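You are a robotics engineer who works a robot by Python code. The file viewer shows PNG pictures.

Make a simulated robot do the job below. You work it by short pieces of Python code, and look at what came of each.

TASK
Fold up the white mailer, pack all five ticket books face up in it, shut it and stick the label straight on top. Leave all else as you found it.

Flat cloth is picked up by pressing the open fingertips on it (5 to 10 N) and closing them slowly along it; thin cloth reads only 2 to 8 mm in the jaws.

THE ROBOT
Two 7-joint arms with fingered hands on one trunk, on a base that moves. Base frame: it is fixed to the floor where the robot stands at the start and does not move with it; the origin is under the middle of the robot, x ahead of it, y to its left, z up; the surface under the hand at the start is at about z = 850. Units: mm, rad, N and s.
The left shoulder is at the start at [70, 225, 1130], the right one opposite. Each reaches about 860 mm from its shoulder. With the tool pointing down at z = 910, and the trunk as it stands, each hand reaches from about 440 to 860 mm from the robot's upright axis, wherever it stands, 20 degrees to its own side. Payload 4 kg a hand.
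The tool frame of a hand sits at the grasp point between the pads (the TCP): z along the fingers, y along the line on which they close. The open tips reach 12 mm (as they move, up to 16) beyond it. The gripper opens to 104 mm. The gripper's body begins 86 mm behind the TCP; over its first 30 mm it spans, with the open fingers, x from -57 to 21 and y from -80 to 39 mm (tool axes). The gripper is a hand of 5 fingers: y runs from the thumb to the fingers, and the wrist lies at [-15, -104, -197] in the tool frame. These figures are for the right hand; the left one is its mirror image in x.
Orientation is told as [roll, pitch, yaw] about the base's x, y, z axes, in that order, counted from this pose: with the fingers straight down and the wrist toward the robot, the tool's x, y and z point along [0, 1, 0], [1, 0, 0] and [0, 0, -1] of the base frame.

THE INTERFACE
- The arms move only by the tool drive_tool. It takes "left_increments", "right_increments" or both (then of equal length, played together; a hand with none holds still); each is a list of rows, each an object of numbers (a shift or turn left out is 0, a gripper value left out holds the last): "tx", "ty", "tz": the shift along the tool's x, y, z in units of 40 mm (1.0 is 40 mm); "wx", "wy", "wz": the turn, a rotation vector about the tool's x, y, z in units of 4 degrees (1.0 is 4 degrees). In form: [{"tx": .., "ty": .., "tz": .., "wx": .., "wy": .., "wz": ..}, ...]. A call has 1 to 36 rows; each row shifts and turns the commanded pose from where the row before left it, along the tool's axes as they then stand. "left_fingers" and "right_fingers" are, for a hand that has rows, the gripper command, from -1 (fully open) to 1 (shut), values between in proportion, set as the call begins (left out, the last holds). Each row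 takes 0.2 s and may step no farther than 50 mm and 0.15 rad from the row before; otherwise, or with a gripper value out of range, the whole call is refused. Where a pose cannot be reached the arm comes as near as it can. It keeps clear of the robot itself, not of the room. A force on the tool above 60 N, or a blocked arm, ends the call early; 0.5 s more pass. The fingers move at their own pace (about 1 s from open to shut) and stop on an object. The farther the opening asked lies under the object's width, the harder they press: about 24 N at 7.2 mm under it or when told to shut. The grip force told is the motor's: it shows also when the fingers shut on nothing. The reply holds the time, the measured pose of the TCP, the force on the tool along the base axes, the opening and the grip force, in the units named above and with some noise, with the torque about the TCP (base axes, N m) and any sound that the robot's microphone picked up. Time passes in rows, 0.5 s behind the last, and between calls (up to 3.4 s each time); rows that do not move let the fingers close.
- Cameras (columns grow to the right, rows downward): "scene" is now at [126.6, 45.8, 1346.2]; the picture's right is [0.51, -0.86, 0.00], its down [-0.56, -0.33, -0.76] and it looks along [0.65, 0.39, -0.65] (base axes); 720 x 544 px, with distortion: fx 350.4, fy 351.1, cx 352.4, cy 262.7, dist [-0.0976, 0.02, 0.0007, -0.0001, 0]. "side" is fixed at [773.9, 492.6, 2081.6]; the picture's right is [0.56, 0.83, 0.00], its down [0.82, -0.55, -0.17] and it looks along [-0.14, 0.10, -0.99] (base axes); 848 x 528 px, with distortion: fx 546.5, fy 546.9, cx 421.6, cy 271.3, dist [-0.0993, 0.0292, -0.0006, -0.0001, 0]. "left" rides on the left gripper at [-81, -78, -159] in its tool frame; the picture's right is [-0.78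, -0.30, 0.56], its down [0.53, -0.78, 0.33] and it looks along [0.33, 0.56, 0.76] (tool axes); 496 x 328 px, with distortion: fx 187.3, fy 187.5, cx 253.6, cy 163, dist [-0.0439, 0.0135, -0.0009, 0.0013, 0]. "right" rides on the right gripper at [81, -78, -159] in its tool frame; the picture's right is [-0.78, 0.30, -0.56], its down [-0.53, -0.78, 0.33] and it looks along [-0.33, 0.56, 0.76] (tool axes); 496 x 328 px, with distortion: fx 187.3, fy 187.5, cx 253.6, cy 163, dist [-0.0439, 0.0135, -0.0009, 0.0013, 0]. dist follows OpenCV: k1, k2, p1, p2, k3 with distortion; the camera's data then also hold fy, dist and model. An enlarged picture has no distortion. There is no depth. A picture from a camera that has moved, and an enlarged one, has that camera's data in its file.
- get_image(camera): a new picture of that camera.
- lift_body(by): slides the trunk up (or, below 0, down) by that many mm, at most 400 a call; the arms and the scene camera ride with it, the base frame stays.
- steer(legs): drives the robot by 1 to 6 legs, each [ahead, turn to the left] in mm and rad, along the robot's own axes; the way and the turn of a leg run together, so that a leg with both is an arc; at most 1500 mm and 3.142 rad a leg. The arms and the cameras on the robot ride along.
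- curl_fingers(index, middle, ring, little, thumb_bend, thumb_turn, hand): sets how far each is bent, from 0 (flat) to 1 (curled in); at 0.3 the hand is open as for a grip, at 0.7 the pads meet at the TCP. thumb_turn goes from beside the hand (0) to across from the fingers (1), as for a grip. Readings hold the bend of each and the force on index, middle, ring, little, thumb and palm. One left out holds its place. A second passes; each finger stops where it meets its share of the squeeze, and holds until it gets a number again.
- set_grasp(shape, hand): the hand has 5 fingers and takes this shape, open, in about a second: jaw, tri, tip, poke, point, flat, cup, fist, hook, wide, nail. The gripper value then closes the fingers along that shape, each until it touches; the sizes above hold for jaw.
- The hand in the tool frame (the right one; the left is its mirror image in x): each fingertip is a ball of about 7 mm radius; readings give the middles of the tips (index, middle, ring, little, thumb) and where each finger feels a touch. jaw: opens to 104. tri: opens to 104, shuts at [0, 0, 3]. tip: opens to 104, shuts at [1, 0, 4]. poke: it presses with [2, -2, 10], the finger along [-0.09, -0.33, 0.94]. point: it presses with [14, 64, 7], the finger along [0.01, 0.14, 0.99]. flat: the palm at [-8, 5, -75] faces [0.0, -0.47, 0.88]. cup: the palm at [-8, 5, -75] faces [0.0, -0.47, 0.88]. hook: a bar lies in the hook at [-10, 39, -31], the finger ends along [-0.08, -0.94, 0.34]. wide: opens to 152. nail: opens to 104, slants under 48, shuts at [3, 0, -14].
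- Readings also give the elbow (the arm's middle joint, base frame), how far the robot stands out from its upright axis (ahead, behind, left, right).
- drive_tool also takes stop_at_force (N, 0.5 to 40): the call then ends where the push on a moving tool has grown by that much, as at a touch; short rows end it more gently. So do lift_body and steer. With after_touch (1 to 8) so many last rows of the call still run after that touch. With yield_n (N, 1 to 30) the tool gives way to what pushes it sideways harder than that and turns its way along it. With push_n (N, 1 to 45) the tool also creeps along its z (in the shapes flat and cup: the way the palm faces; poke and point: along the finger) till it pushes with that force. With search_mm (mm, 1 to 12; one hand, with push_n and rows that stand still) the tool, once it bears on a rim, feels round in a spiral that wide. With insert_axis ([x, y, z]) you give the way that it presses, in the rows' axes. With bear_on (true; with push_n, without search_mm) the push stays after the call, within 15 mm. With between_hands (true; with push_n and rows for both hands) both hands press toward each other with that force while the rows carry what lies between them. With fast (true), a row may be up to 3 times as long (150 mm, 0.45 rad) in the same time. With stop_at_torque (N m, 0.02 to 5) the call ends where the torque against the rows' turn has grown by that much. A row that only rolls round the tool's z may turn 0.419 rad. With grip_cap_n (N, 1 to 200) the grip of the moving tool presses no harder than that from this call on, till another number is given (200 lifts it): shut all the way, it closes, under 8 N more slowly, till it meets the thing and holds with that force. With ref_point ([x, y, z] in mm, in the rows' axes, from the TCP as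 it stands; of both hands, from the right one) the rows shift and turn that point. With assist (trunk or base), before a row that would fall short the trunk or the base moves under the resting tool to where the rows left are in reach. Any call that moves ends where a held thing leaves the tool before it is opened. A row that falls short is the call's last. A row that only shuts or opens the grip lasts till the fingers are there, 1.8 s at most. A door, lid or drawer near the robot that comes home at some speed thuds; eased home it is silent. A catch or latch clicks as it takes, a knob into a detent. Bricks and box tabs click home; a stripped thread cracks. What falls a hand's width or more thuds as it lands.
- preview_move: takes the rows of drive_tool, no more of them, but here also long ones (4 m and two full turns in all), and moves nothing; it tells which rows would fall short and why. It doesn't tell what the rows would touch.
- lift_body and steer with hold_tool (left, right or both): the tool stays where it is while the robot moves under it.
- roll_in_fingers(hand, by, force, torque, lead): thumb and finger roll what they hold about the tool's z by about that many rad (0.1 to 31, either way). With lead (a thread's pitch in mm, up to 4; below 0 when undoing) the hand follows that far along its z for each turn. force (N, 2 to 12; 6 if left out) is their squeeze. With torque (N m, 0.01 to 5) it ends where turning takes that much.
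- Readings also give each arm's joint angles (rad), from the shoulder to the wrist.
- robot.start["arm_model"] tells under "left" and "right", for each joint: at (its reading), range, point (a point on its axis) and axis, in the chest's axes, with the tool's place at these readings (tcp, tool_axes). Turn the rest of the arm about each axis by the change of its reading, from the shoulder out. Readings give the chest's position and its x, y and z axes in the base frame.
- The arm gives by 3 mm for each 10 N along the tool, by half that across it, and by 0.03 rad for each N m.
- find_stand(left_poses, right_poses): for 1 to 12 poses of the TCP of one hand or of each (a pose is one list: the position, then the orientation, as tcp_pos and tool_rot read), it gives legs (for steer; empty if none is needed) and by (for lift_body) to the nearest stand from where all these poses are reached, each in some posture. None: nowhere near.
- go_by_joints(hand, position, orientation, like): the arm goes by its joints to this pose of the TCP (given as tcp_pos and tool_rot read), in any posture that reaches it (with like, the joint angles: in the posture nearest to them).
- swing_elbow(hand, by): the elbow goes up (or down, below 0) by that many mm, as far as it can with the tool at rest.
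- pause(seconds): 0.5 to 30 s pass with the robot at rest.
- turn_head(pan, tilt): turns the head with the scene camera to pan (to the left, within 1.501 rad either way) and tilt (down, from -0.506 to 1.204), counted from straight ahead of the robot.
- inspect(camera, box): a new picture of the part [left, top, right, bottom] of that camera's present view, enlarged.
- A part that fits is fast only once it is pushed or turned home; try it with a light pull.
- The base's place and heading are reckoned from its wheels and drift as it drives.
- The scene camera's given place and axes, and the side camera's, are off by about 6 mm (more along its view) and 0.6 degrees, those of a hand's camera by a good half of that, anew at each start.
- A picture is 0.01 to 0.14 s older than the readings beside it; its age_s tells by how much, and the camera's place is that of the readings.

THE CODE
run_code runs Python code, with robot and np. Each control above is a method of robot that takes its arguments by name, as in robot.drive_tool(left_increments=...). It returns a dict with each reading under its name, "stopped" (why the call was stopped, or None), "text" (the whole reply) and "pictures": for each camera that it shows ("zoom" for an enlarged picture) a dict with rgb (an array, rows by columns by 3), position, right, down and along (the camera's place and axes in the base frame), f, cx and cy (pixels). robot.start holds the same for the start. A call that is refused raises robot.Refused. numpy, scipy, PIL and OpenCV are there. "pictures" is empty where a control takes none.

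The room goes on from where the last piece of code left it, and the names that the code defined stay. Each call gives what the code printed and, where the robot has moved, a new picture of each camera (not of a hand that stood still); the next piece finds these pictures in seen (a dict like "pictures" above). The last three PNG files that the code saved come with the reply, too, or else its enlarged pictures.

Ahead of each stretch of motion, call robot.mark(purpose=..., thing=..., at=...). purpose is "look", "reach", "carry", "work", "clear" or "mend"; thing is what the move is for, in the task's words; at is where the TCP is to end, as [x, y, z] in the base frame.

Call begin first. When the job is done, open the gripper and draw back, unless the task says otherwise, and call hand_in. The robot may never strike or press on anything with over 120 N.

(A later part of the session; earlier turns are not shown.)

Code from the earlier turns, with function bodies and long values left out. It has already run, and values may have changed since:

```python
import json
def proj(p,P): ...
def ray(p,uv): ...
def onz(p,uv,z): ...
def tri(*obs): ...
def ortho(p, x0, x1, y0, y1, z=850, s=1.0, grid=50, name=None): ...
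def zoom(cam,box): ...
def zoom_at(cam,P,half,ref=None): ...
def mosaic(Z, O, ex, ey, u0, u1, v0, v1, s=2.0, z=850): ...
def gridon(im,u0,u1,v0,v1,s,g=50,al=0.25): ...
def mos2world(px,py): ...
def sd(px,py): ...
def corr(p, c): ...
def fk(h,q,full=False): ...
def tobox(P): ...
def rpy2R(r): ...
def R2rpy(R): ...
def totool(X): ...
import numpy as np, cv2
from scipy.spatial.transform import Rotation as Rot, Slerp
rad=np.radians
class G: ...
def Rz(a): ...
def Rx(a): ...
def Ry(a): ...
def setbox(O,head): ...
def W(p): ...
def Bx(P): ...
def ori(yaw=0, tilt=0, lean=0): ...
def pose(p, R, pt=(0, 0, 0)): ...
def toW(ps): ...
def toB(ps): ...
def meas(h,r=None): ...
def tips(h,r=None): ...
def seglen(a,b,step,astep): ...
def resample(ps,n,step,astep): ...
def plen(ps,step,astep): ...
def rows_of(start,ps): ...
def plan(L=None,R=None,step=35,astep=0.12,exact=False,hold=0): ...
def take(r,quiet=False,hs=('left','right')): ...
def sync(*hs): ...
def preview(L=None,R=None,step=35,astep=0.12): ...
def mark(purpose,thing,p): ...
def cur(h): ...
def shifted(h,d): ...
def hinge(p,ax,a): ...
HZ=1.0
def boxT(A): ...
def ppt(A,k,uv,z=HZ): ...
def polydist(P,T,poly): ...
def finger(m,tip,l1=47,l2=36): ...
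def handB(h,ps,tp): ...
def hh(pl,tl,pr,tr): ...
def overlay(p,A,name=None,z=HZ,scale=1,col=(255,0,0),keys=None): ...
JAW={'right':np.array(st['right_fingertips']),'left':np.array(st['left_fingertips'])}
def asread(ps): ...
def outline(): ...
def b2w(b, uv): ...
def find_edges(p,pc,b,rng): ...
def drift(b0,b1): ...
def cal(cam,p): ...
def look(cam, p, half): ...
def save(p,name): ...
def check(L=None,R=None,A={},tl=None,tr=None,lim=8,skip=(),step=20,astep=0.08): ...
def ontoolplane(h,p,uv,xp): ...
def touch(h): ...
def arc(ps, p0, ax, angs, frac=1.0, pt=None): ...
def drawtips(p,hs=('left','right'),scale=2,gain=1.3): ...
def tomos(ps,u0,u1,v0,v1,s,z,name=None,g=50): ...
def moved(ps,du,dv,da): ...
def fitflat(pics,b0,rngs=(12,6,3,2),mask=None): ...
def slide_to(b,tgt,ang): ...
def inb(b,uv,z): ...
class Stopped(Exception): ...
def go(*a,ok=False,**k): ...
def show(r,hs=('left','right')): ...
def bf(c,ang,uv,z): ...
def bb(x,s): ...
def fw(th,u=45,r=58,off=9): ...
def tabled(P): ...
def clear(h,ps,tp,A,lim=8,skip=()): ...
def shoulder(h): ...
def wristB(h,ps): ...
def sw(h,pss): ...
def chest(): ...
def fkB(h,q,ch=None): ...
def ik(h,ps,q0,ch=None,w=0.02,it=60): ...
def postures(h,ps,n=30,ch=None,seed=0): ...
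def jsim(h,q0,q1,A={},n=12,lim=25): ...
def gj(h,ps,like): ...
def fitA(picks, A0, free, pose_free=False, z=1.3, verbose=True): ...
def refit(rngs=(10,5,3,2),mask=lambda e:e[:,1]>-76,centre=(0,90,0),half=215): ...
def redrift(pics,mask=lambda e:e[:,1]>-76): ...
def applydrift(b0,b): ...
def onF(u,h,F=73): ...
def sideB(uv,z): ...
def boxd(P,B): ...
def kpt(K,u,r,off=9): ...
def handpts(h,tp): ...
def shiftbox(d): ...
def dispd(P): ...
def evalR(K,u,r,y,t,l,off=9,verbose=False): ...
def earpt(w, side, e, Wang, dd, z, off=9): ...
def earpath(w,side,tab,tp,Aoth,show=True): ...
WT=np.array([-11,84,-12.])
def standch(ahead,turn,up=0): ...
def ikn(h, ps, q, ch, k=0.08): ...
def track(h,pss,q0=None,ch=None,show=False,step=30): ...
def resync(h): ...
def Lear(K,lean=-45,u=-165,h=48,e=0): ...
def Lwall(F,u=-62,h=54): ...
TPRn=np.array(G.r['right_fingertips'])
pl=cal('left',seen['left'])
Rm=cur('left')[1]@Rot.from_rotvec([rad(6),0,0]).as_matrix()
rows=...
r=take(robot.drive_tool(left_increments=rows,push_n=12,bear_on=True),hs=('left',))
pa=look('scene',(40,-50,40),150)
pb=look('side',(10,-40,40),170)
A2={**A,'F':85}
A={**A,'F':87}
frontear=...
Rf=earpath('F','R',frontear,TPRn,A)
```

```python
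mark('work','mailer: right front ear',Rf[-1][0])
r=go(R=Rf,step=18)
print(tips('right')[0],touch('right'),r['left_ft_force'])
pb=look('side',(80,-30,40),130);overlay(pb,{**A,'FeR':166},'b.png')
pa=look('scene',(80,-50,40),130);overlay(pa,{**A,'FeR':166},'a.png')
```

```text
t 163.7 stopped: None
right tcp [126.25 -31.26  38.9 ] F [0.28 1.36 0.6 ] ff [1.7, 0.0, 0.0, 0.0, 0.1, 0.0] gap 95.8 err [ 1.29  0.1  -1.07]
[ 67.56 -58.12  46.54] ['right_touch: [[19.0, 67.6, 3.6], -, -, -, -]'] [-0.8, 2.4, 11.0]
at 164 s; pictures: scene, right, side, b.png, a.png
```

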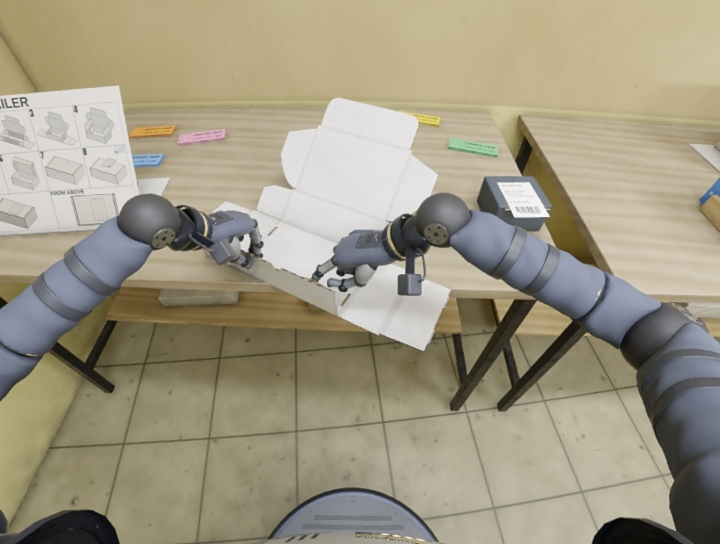

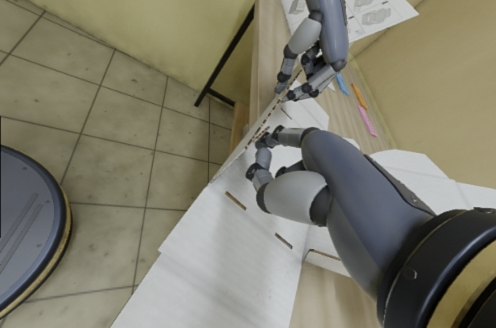

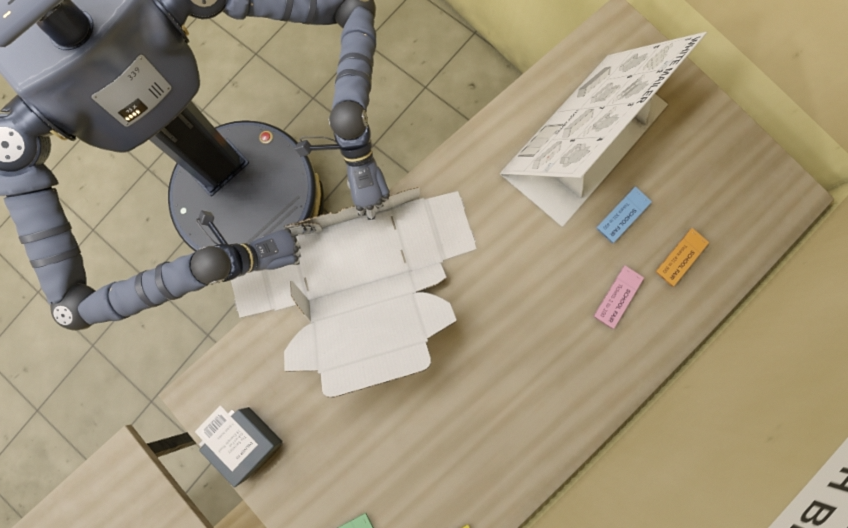

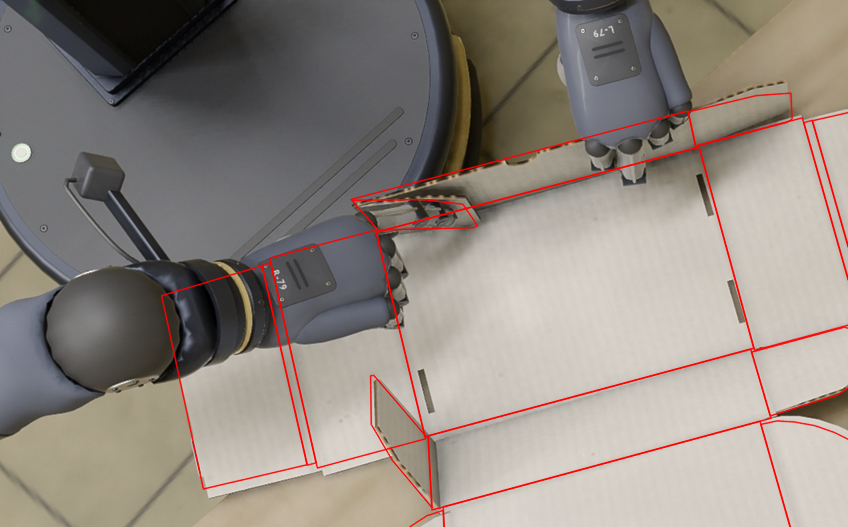

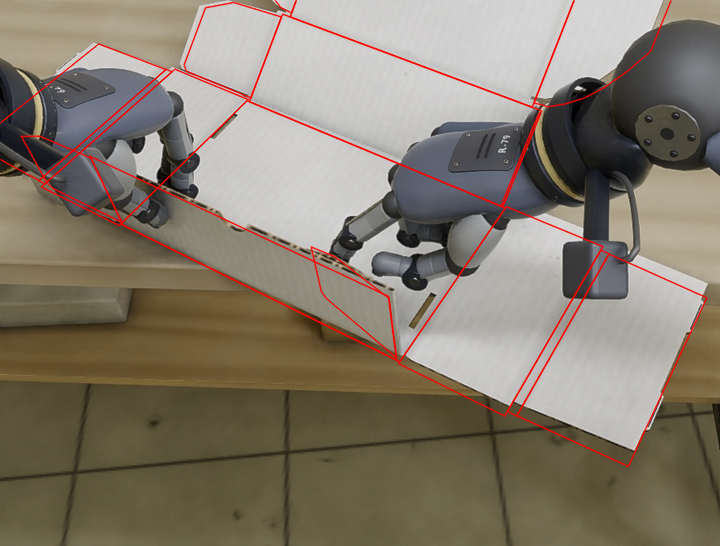

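```python
A1,d=fitA([(pb,'base',(114.6,41),(427,391)),(pb,'base',(-114.6,-41),(704,195)),(pb,'base',(-114.6,41),(736,302)),(pb,'iR',(279.8,72),(209,498)),(pa,'base',(114.6,-41),(422,311)),(pa,'base',(-114.6,41),(223,126)),(pa,'iR',(279.8,-72),(637,452)),(pa,'iR',(279.8,72),(708,287))],A,['oR'],pose_free=True,z=2.7)
shiftbox(d);A={**A,'FeR':84}
TPRn=np.array(G.r['right_fingertips']);I0=TPRn[0];print(I0)
def flp(K,u=160,r=165,off=18): return kpt(K,u,r,off)
back_=[Rf[7],Rf[6],Rf[5],pose((150,-15,50),ori(90,16,0),I0)]
flap=[pose((200,60,70),ori(84,28,0),I0),pose((212,150,80),ori(78,42,0),I0),pose((204,208,84),ori(76,48,0),I0),pose(flp(41,163,165,26),ori(76,48,0),I0)]
lift=[pose(flp(K,163,165,20),ori(78,48,0),I0) for K in (50,60,72)]
check(R=back_+flap,A={**A,'FeR':120},lim=14,skip=('FeR',))
for K,ps in zip((41,50,60,72),flap[-1:]+lift): print(K,ps[0].round(),clear('right',ps,TPRn,{**A,'K':K},lim=12),round(float((dispd(handB('right',ps,TPRn)[0])-handpts('right',TPRn)[1]).min())))
preview(R=back_+flap+lift)
```

```text
{'oR': 0.0} pose [-1.3  2.9  1.2] res mm [1.3 0.2 0.6 1.  0.2 0.5 2.1 1.4]
[14.3 63.4 -0.6]
19 hands (116.5, 'index2', 'indexT', 0) [(('right', 'index2', 'flR'), (11.3, 18)), (('right', 'index1', 'flR'), (12.5, 18))]
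41 [207. 222.  42.] {('index2', 'flR'): 10.8} 8
50 [207. 204.  67.] {('index2', 'flR'): 6.6, ('index1', 'flR'): 10.0, ('index3', 'flR'): 10.3} 33
60 [207. 182.  87.] {('index2', 'flR'): 7.6, ('index3', 'flR'): 10.9, ('index1', 'flR'): 10.9} 60
72 [207. 152. 105.] {('index2', 'flR'): 9.0, ('index3', 'flR'): 11.8} 93
14 rows: every row is in reach
right fingertips at the last pose, as now bent (base frame): [[568.0, 291.0, 1002.0], [545.0, 202.0, 987.0], [555.0, 189.0, 989.0], [564.0, 181.0, 992.0], [545.0, 258.0, 996.0]]
at 164 s; pictures: scene, side
```

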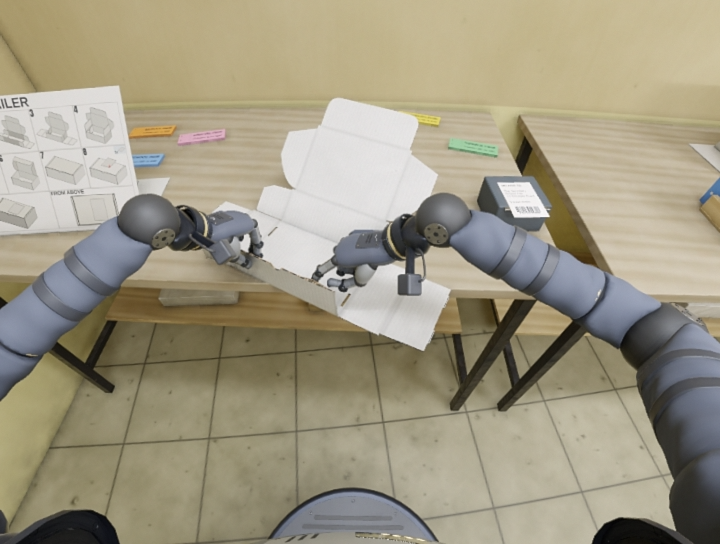

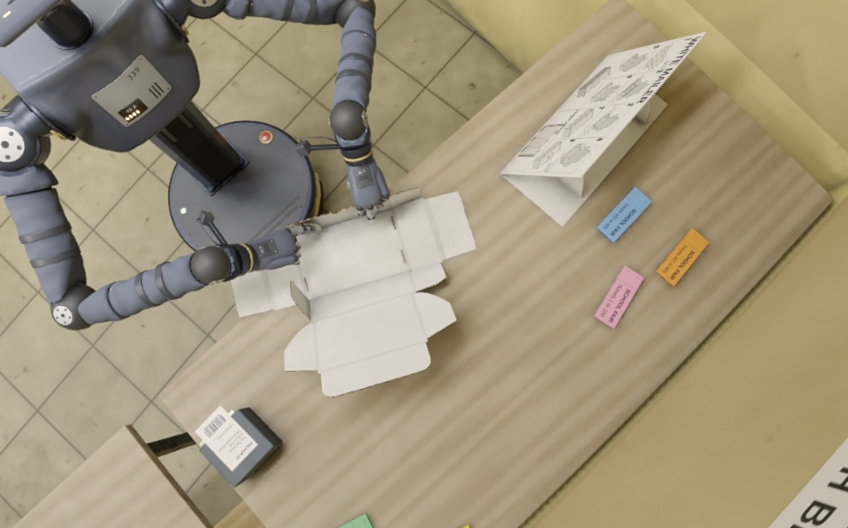

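```python
def dmin(h,pss,tp=None):
    tp=G.r[h+'_fingertips'] if tp is None else tp
    pl=plan(**{'L':pss if h=='left' else None,'R':pss if h=='right' else None},step=15,astep=0.08)[h]
    return round(min(float((dispd(handB(h,toB(p),tp)[0])-handpts(h,tp)[1]).min()) for p in pl))
flap=[pose((198,60,70),ori(80,28,0),I0),pose((208,140,78),ori(70,42,0),I0),pose((200,200,80),ori(66,48,0),I0),pose(flp(41,161,155,27),ori(66,48,0),I0)]
lift=[pose(flp(K,161,155,17),ori(y,48,0),I0) for K,y in ((48,68),(56,71),(65,74))]
out=[pose(flp(62,200,155,17),ori(76,48,0),I0)]
check(R=back_+flap,A={**A,'FeR':120},lim=14,skip=('FeR',));print(dmin('right',back_+flap+lift+out))
for K,ps in zip((41,48,56,65,57),flap[-1:]+lift+out): print(K,ps[0].round(),clear('right',ps,TPRn,{**A,'K':K},lim=14))
preview(R=back_+flap+lift+out)
```

```text
18 hands (116.6, 'index2', 'indexT', 0) [(('right', 'index2', 'flR'), (7.7, 17)), (('right', 'index1', 'flR'), (7.8, 17))]
24
41 [205. 208.  35.] {('index2', 'flR'): 7.3, ('index1', 'flR'): 7.4}
48 [205. 191.  58.] {('index2', 'flR'): 0.2, ('index1', 'flR'): 4.2, ('index3', 'flR'): 5.4, ('indexT', 'flR'): 11.5}
56 [205. 178.  73.] {('index2', 'flR'): 1.5, ('index1', 'flR'): 5.2, ('index3', 'flR'): 6.2, ('indexT', 'flR'): 11.5}
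65 [205. 160.  87.] {('index2', 'flR'): 3.3, ('index1', 'flR'): 6.7, ('index3', 'flR'): 7.3, ('indexT', 'flR'): 11.6}
57 [244. 168.  83.] {}
14 rows: every row is in reach
right fingertips at the last pose, as now bent (base frame): [[574.0, 251.0, 980.0], [548.0, 163.0, 966.0], [558.0, 149.0, 967.0], [566.0, 141.0, 970.0], [549.0, 218.0, 974.0]]
at 164 s; pictures: scene, side
```

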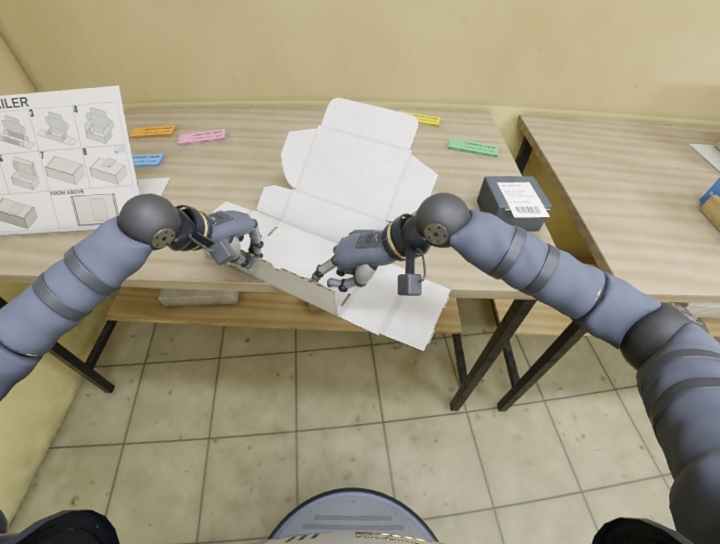

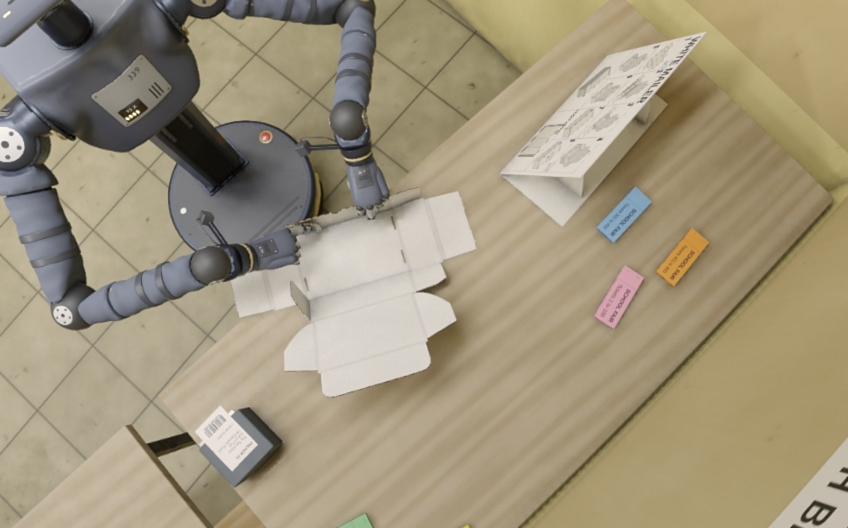

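```python
lift=[pose(flp(K,161,155,o),ori(y,48,0),I0) for K,y,o in ((48,68,17),(57,71,15),(68,74,13))]
mark('clear','mailer: right front ear',back_[-1][0])
r=go(R=back_+flap[:3],step=35)
mark('work','mailer: back wall and lid',lift[-1][0])
r=go(R=flap[3:]+lift,step=18)
print(tips('right')[0],touch('right'))
pb=look('side',(100,50,60),170);overlay(pb,{**A,'K':66},'b.png')
pa=look('scene',(100,50,60),170);overlay(pa,{**A,'K':66},'a.png')
```

```text
t 166.1 stopped: None
right tcp [242.86 197.08  34.2 ] F [0.   0.32 0.3 ] ff [0.0, 0.0, 0.0, 0.0, 0.0, 0.1] gap 95.8 err [-1.3   1.09  1.72]
t 167.9 stopped: None
right tcp [202.9  149.45  92.4 ] F [ 0.06 -0.19 -0.3 ] ff [0.0, 0.0, 0.0, 0.0, 0.0, 0.0] gap 95.8 err [-2.39  0.16 -0.23]
[159.33 147.57 138.55] []
at 168 s; pictures: scene, right, side, b.png, a.png
```

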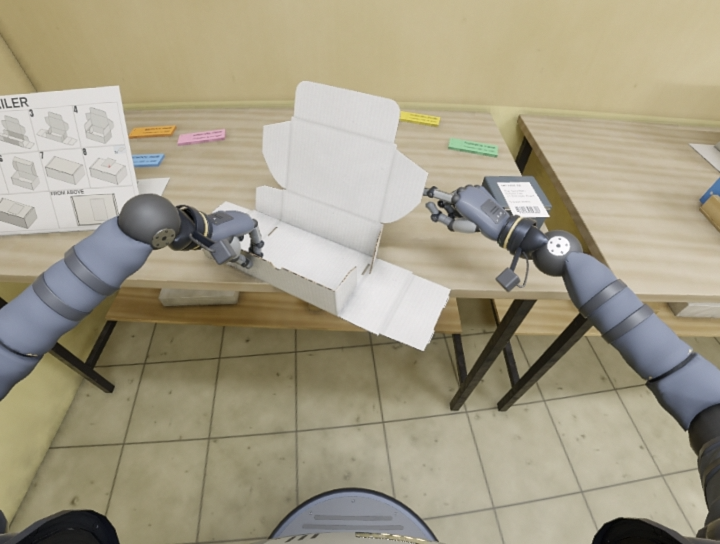

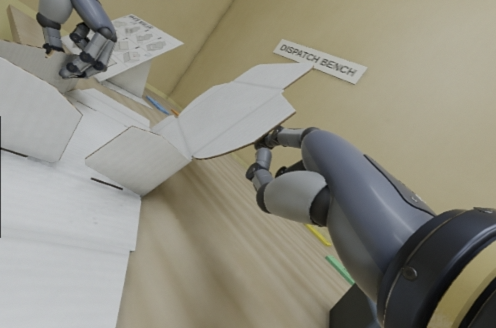

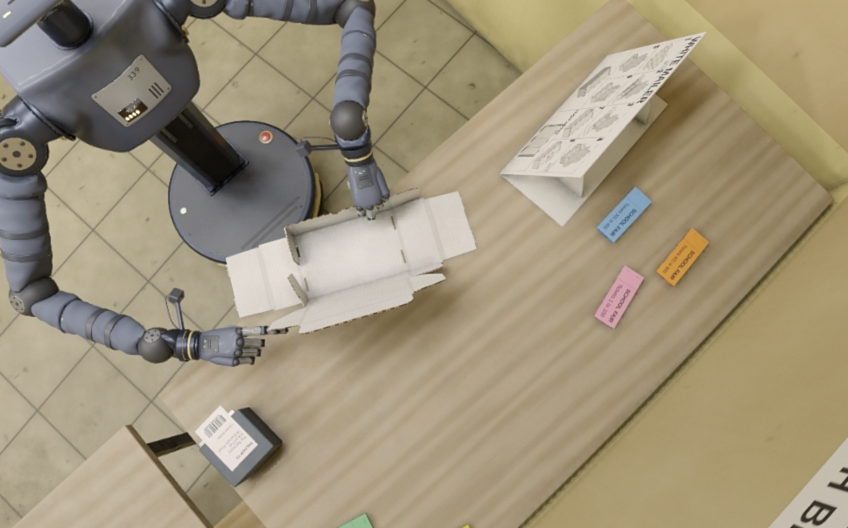

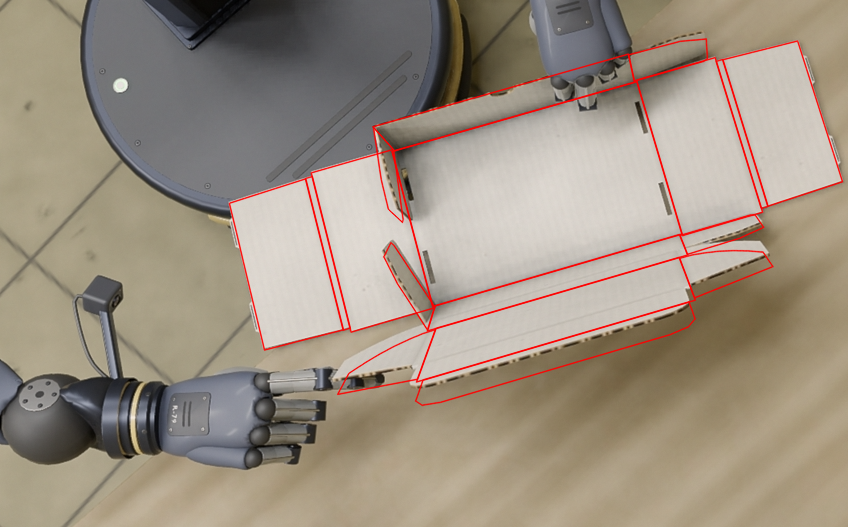

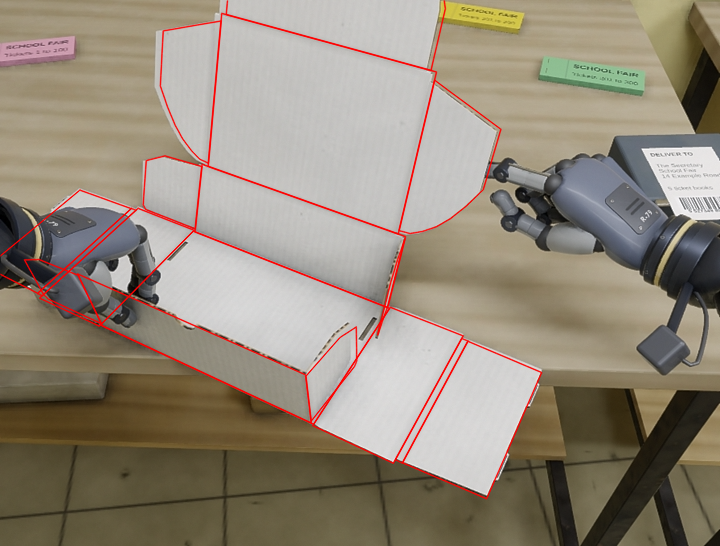

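```python
A={**A,'K':57,'FeR':88}
out=[pose(flp(60,168,155,14),ori(75,48,0),I0),pose(flp(57,200,152,15),ori(77,48,0),I0)]
way=[pose((255,90,95),ori(83,49,0),I0),pose((300,10,40),ori(88,50,0),I0),pose((306,-30,-10),ori(90,50,0),WT)]
check(R=out+way,A=A,lim=14,skip=('flR',));print(dmin('right',out+way));preview(R=out+way)
mark('reach','mailer: right side wall',way[-1][0])
r=go(R=out,step=14)
r=go(R=way,step=38)
r=take(robot.set_grasp(shape='wide',hand='right'),hs=('right',))
print(r['right_fingertips'],tips('right').round())
pb=look('side',(150,20,40),170);pa=look('scene',(150,20,40),170)
overlay(pb,A,'b.png');overlay(pa,A,'a.png')
```

```text
18 hands (292.6, 'palm', 'indexT', 0) []
43
11 rows: every row is in reach
right fingertips at the last pose, as now bent (base frame): [[331.0, 212.0, 816.0], [327.0, 120.0, 799.0], [340.0, 110.0, 801.0], [350.0, 103.0, 803.0], [315.0, 174.0, 809.0]]
t 170.1 stopped: None
right tcp [242.9  177.79  74.5 ] F [ 0.06 -0.19 -0.2 ] ff [0.0, 0.1, 0.0, 0.0, 0.0, 0.0] gap 0.0 err [-1.22  0.93  1.41]
t 172.8 stopped: None
right tcp [350.04 -40.32 -82.  ] F [-0.23 -0.6  -0.9 ] ff [0.0, 0.0, 0.0, 0.0, 0.0, 0.0] gap 0.0 err [-0.77  0.68  0.06]
t 173.7 stopped: None
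right tcp [350.04 -40.32 -82.  ] F [-0.37  0.51  1.3 ] ff [0.0, 0.0, 0.0, 0.0, 0.0, 0.0] gap 126.3 err [-0.77  0.68  0.06]
[[5.7, 82.0, -13.7], [-11.1, 74.7, -9.2], [-27.1, 73.0, -11.1], [-45.7, 67.0, -26.7], [1.6, -80.4, -12.5]] [[ 308.  -46.  -10.]
 [ 310.  -29.  -19.]
 [ 312.  -13.  -19.]
 [ 328.    5.  -13.]
 [ 411.  -42. -136.]]
at 174 s; pictures: scene, right, side, b.png, a.png
```

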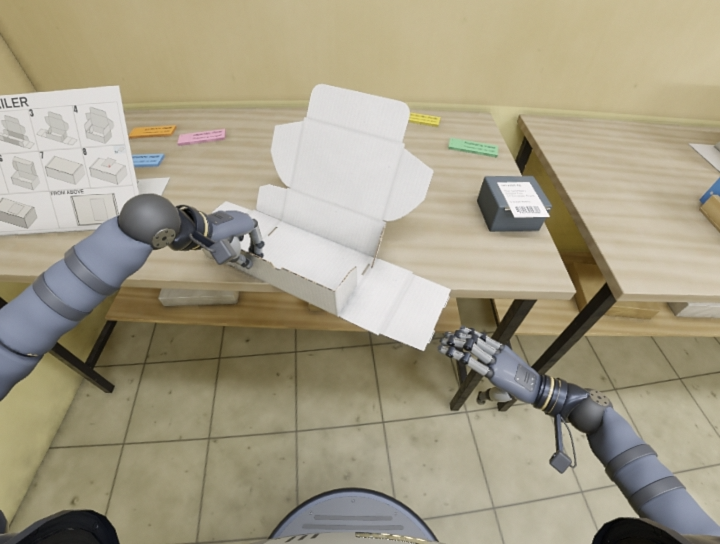

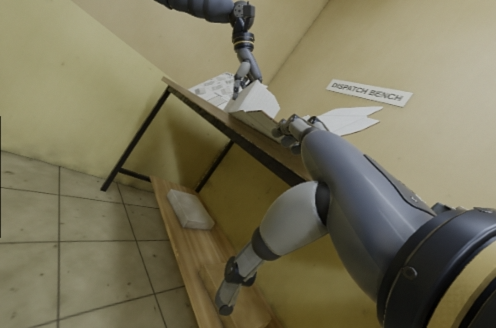

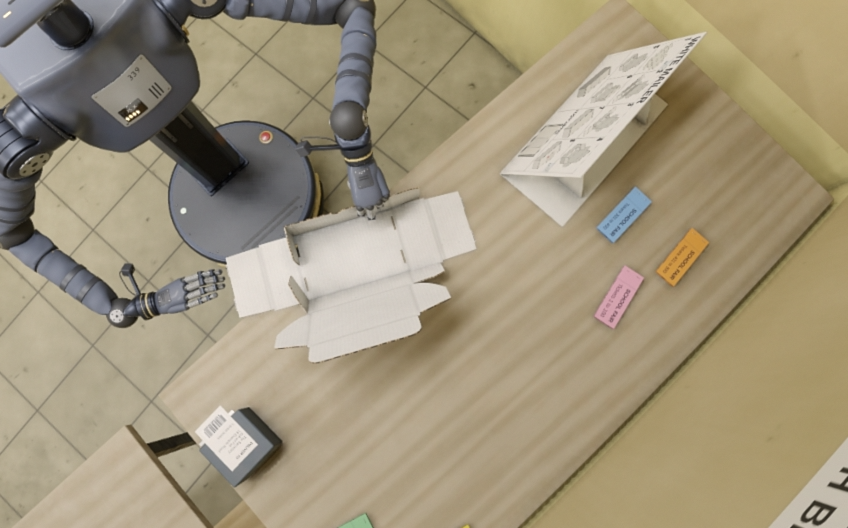

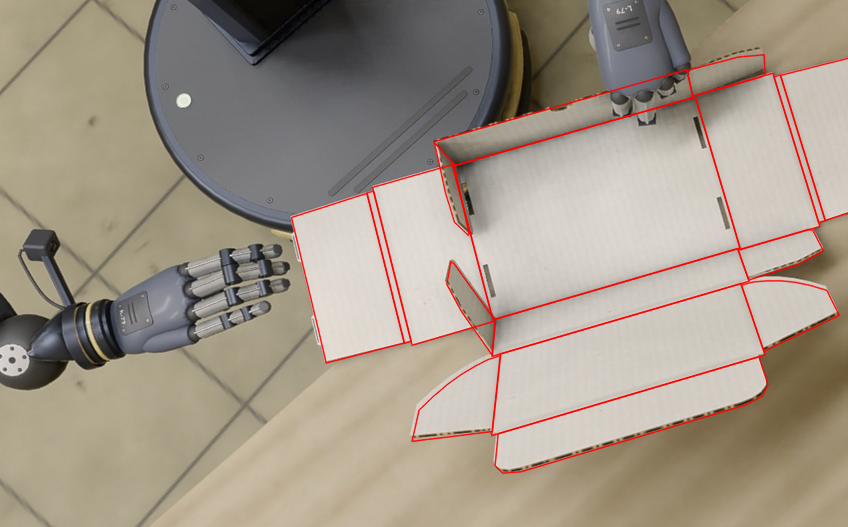

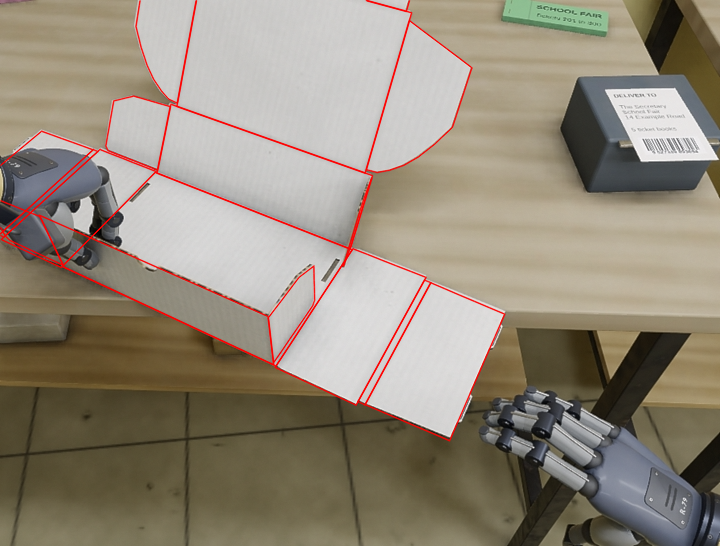

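```python
def fresh():
    r=robot.get_image(camera='scene')
    for k,v in r.items():
        if k not in('pictures','text','stopped'): G.r[k]=v
    return r
r=fresh();print([k for k in r]);WTP=np.array(G.r['right_fingertips']);print(WTP,G.r['right_finger_gap'])
P_,r_,nm_=handpts('right',WTP)
for n in ['middle1','middle2','middle3','middleT','index1','index2','th1','th2','thumbT','palm']: print(n,P_[nm_==n].round()[[0,-1]].tolist() if (nm_==n).any() else None,r_[nm_==n][:1])
print(set(nm_))
T=boxT({'oR':90,'rR':90,'iR':90});print(ppt({'oR':90,'rR':90,'iR':90},'iR',(279.8,0),1.3),ppt({'oR':90,'rR':90,'iR':90},'iR',(205.5,0),1.3),ppt({'oR':90,'iR':180},'iR',(279.8,0),1.3),HZ)
```

```text
['stopped', 'text', 'taken', 'pictures']
[[  5.7  82.  -13.7]
 [-11.1  74.7  -9.2]
 [-27.1  73.  -11.1]
 [-45.7  67.  -26.7]
 [  1.6 -80.4 -12.5]] 126.3
middle1 [[-11.0, 32.0, -75.0], [-11.0, 68.0, -45.0]] [9.5]
middle2 [[-11.0, 68.0, -45.0], [-11.0, 72.0, -22.0]] [8.5]
middle3 [[-11.0, 74.0, -13.0], [-11.0, 72.0, -21.0]] [7.3]
middleT [[-11.0, 75.0, -9.0], [-11.0, 75.0, -9.0]] [7.]
index1 [[9.0, 30.0, -76.0], [7.0, 66.0, -46.0]] [9.5]
index2 [[7.0, 66.0, -46.0], [6.0, 76.0, -25.0]] [8.5]
th1 [[0.0, -44.0, -55.0], [1.0, -71.0, -35.0]] [10.]
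th2 [[1.0, -71.0, -35.0], [2.0, -80.0, -12.0]] [7.5]
thumbT [[2.0, -80.0, -12.0], [2.0, -80.0, -12.0]] [7.5]
palm [[-2.0, -44.0, -121.0], [-46.0, 14.0, -96.0]] [16.]
{np.str_('index3'), np.str_('wrist'), np.str_('th0'), np.str_('ring2'), np.str_('little2'), np.str_('middle2'), np.str_('indexT'), np.str_('littleT'), np.str_('th2'), np.str_('ring1'), np.str_('middle3'), np.str_('th1'), np.str_('ringT'), np.str_('cam'), np.str_('little3'), np.str_('thM'), np.str_('thumbT'), np.str_('index1'), np.str_('index2'), np.str_('flange'), np.str_('ring3'), np.str_('strut'), np.str_('middleT'), np.str_('little1'), np.str_('palm'), np.str_('middle1')}
[41.7  0.  83.7] [116.    0.   83.7] [114.4   0.    5.1] 1.0
at 174 s; pictures: none, as the robot has not moved
```

```python
def tipsnow(h):
    r=robot.preview_move(**{h+'_increments':[{'tx':0}]});l=[l for l in r['text'].split('\n') if l.startswith(h+' fingertips')][0]
    P,Rm=G.cmd[h];return (np.array(json.loads(l[l.index('[['):]))-P)@Rm
WTP=tipsnow('right');print(WTP.round(1))
def wing2d(o,r,i):
    e=lambda a:np.array([np.cos(rad(a)),np.sin(rad(a))])
    h0=np.array([120.6,1.35]);h1=h0+78.4*e(o);h2=h1+6.5*e(o+r);return h0,h1,h2,h2+74.3*e(o+r+i),e(o+r+i)
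def segd(Q,a,b):
    t=np.clip((Q-a)@(b-a)/((b-a)@(b-a)),0,1);return np.linalg.norm(Q-(a+t[:,None]*(b-a)),axis=1)
def wingpose(cfg,s,tilt,tp,v=-30,side=1,gap=0,show=True):
    # hand pose whose fingers just touch the inner wall's outer face, the middle tip at s along it
    h='right' if side==1 else 'left';h0,h1,h2,h3,e=wing2d(*cfg);n=np.array([e[1],-e[0]]);off=45.
    for _ in range(40):
        q=h2+s*e+off*n;ps=pose((side*q[0],v,q[1]),ori(side*90,tilt,0),tp[1]);P,r,nm=handB(h,ps,tp);Q=P[:,[0,2]]*[side,1]
        d=segd(Q,h2,h3)-r-1.35;fing=np.array([not str(x).startswith(('th','cam','strut','wrist','flange')) for x in nm]);dm=d[fing].min()
        off-=min(dm-gap,8)
        if abs(dm-gap)<0.05: break
    d2=np.minimum(segd(Q,h0,h1),segd(Q,h1,h2))-r-1.35
    if show: print(cfg,'tip',q.round(),'off',round(off,1),'by',nm[fing][d[fing].argmin()],'outer',nm[d2.argmin()],d2.min().round(),'tcp',ps[0].round())
    return ps
W1=[wingpose((0,0,0),44,52,WTP,gap=6),wingpose((8,3,3),46,50,WTP),wingpose((20,8,7),48,46,WTP),wingpose((32,13,12),50,40,WTP),wingpose((44,16,14),52,34,WTP)]
H80=JAW['right'].copy();H80[:,1]=np.sign(H80[:,1])*(7+(abs(H80[:,1])-7)*80/104);H80[:,2]+=2
W2=[wingpose(c,s,t,H80) for c,s,t in [((58,14,12),54,36),((75,12,10),55,28),((90,10,9),55,22),((91,25,22),55,16),((91,45,36),54,10),((91,72,26),53,6),((91,88,22),52,3)]]
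W3=[wingpose(c,s,t,H80) for c,s,t in [((91,89,42),51,0),((91,89,60),50,-2),((91,89,72),50,-4)]]
```

```text
[[  5.1  82.8 -13.5]
 [-11.6  82.  -12.8]
 [-28.   81.4 -15. ]
 [-45.8  73.5 -33.9]
 [  0.7 -83.8 -12.9]]
(0, 0, 0) tip [250. -26.] off 27.1 by middle1 outer indexT 43.0 tcp [290. -42. -98.]
(8, 3, 3) tip [252.  13.] off 12.5 by middle2 outer middleT 39.0 tcp [295. -42. -59.]
(20, 8, 7) tip [245.  51.] off 9.2 by indexT outer middleT 41.0 tcp [292. -42. -17.]
(32, 13, 12) tip [226.  85.] off 9.0 by indexT outer middleT 42.0 tcp [281. -42.  22.]
(44, 16, 14) tip [203. 109.] off 8.8 by indexT outer middleT 44.0 tcp [264. -42.  53.]
(58, 14, 12) tip [178. 127.] off 8.4 by middleT outer middleT 46.0 tcp [219. -42. 104.]
(75, 12, 10) tip [143. 139.] off 8.3 by middleT outer middleT 47.0 tcp [187. -42. 122.]
(90, 10, 9) tip [109. 141.] off 8.4 by middleT outer middleT 47.0 tcp [155. -42. 129.]
(91, 25, 22) tip [ 81. 129.] off 8.4 by middleT outer middleT 47.0 tcp [128. -42. 121.]
(91, 45, 36) tip [ 62. 100.] off 8.3 by middleT outer th2 28.0 tcp [109. -42.  98.]
(91, 72, 26) tip [59. 82.] off 8.4 by middleT outer th2 25.0 tcp [106. -42.  83.]
(91, 88, 22) tip [61. 69.] off 8.4 by middleT outer th1 26.0 tcp [108. -42.  72.]
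(91, 89, 42) tip [69. 52.] off 8.4 by middleT outer th1 31.0 tcp [116. -42.  58.]
(91, 89, 60) tip [81. 41.] off 8.3 by middleT outer index1 19.0 tcp [127. -42.  48.]
(91, 89, 72) tip [89. 35.] off 8.6 by indexT outer index1 11.0 tcp [135. -42.  44.]
at 174 s; pictures: scene, side
```

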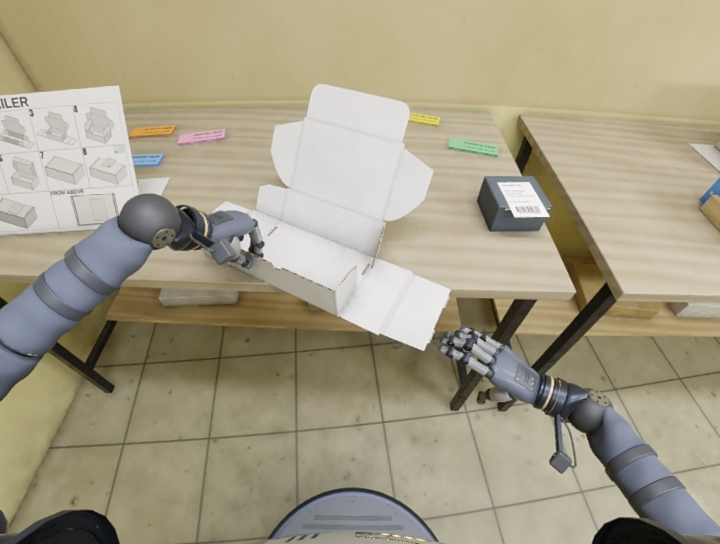

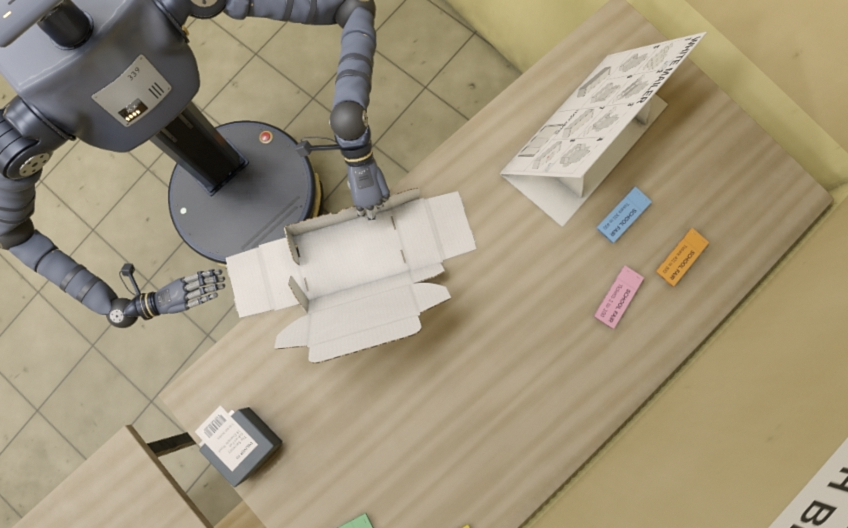

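```python
preview(R=W1+W2+W3);check(R=W1+W2+W3,A=A,tr=H80,lim=12,skip=('oR','rR','iR'))
pre=pose((290,-30,-24),ori(90,52,0),WTP[1])
mark('work','mailer: right side wall',W1[-1][0])
r=go(R=[pre]+W1,step=18)
print(tips('right').round(),touch('right'),r['left_ft_force'],r['left_moment'])
A2={**A,'oR':44,'iR':30}
pb=look('side',(120,20,40),170);pa=look('scene',(120,20,40),170)
overlay(pb,A2,'b.png');overlay(pa,A2,'a.png')
```

```text
15 rows: every row is in reach
right fingertips at the last pose, as now bent (base frame): [[417.0, 457.0, 902.0], [432.0, 451.0, 901.0], [447.0, 445.0, 903.0], [463.0, 434.0, 923.0], [370.0, 297.0, 913.0]]
25 hands (95.2, 'palm', 'index1', 21) []
t 177.8 stopped: None
right tcp [265.28 -42.05  52.4 ] F [1.14 0.05 0.1 ] ff [0.0, 0.9, 0.1, 0.0, 0.0, 0.0] gap 151.9 err [ 1.35 -0.42 -0.13]
[[205. -48. 111.]
 [202. -32. 110.]
 [206. -15. 114.]
 [223.   5. 127.]
 [344. -42.  17.]] ['right_touch: [-, [-10.0, 94.2, -28.9], -, -, -]'] [-1.7, 0.4, 10.3] [-0.04, -0.02, -0.02]
at 178 s; pictures: scene, right, side, b.png, a.png
```

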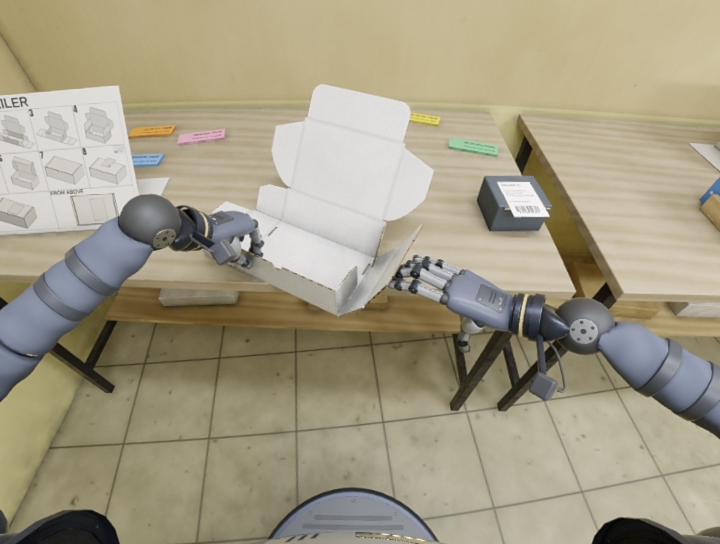

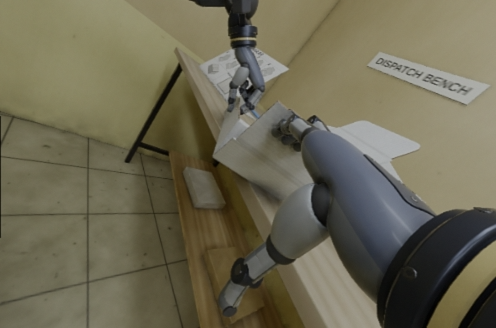

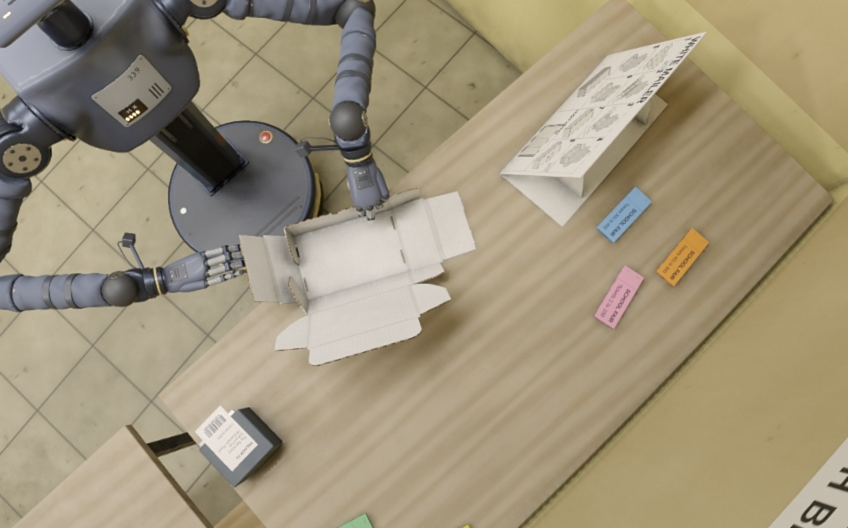

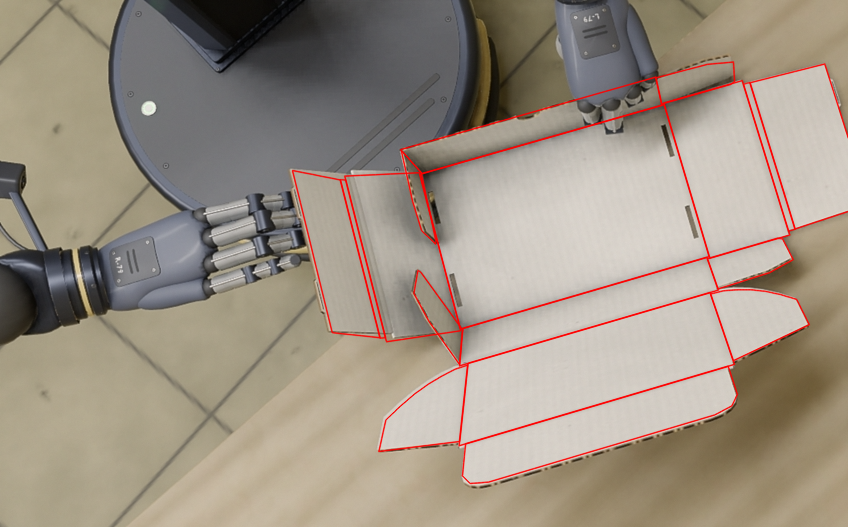

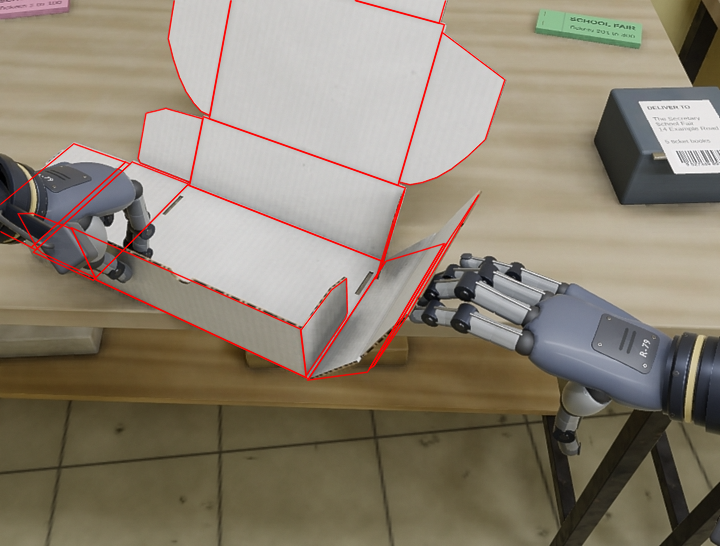

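```python
mark('work','mailer: right side wall',W2[3][0])
r=go(R=W2[:4],rf=-0.05,step=22)
print(r['right_fingertips'],tips('right').round(),touch('right'),r['left_ft_force'],r['left_moment'])
A2={**A,'oR':91,'iR':47,'KeR':90,'FeR':90}
pb=look('side',(90,20,60),140);pa=look('scene',(90,20,60),140)
overlay(pb,A2,'b.png');overlay(pa,A2,'a.png')
pl=cal('left',robot.get_image(camera='left')['pictures']['left']);overlay(pl,A2,'c.png',scale=2)
```

```text
t 179.9 stopped: None
right tcp [128.36 -40.73 122.4 ] F [ 2.24 -0.44  1.4 ] ff [2.1, 0.1, 0.0, 0.1, 0.0, 0.0] gap 81.4 err [0.68 0.97 1.03]
[[6.1, 43.9, 4.7], [-10.7, 46.6, 4.9], [-26.9, 47.5, 0.1], [-43.4, 48.1, -13.9], [-0.2, -46.4, 3.8]] [[ 85. -47. 130.]
 [ 82. -30. 130.]
 [ 83. -14. 135.]
 [ 86.   3. 149.]
 [172. -40. 106.]] ['right_touch: [[10.0, 48.0, 12.2], -, -, -, -]'] [0.7, 2.2, 12.7] [0.0, -0.01, 0.03]
at 180 s; pictures: scene, right, side, b.png, a.png, c.png
```

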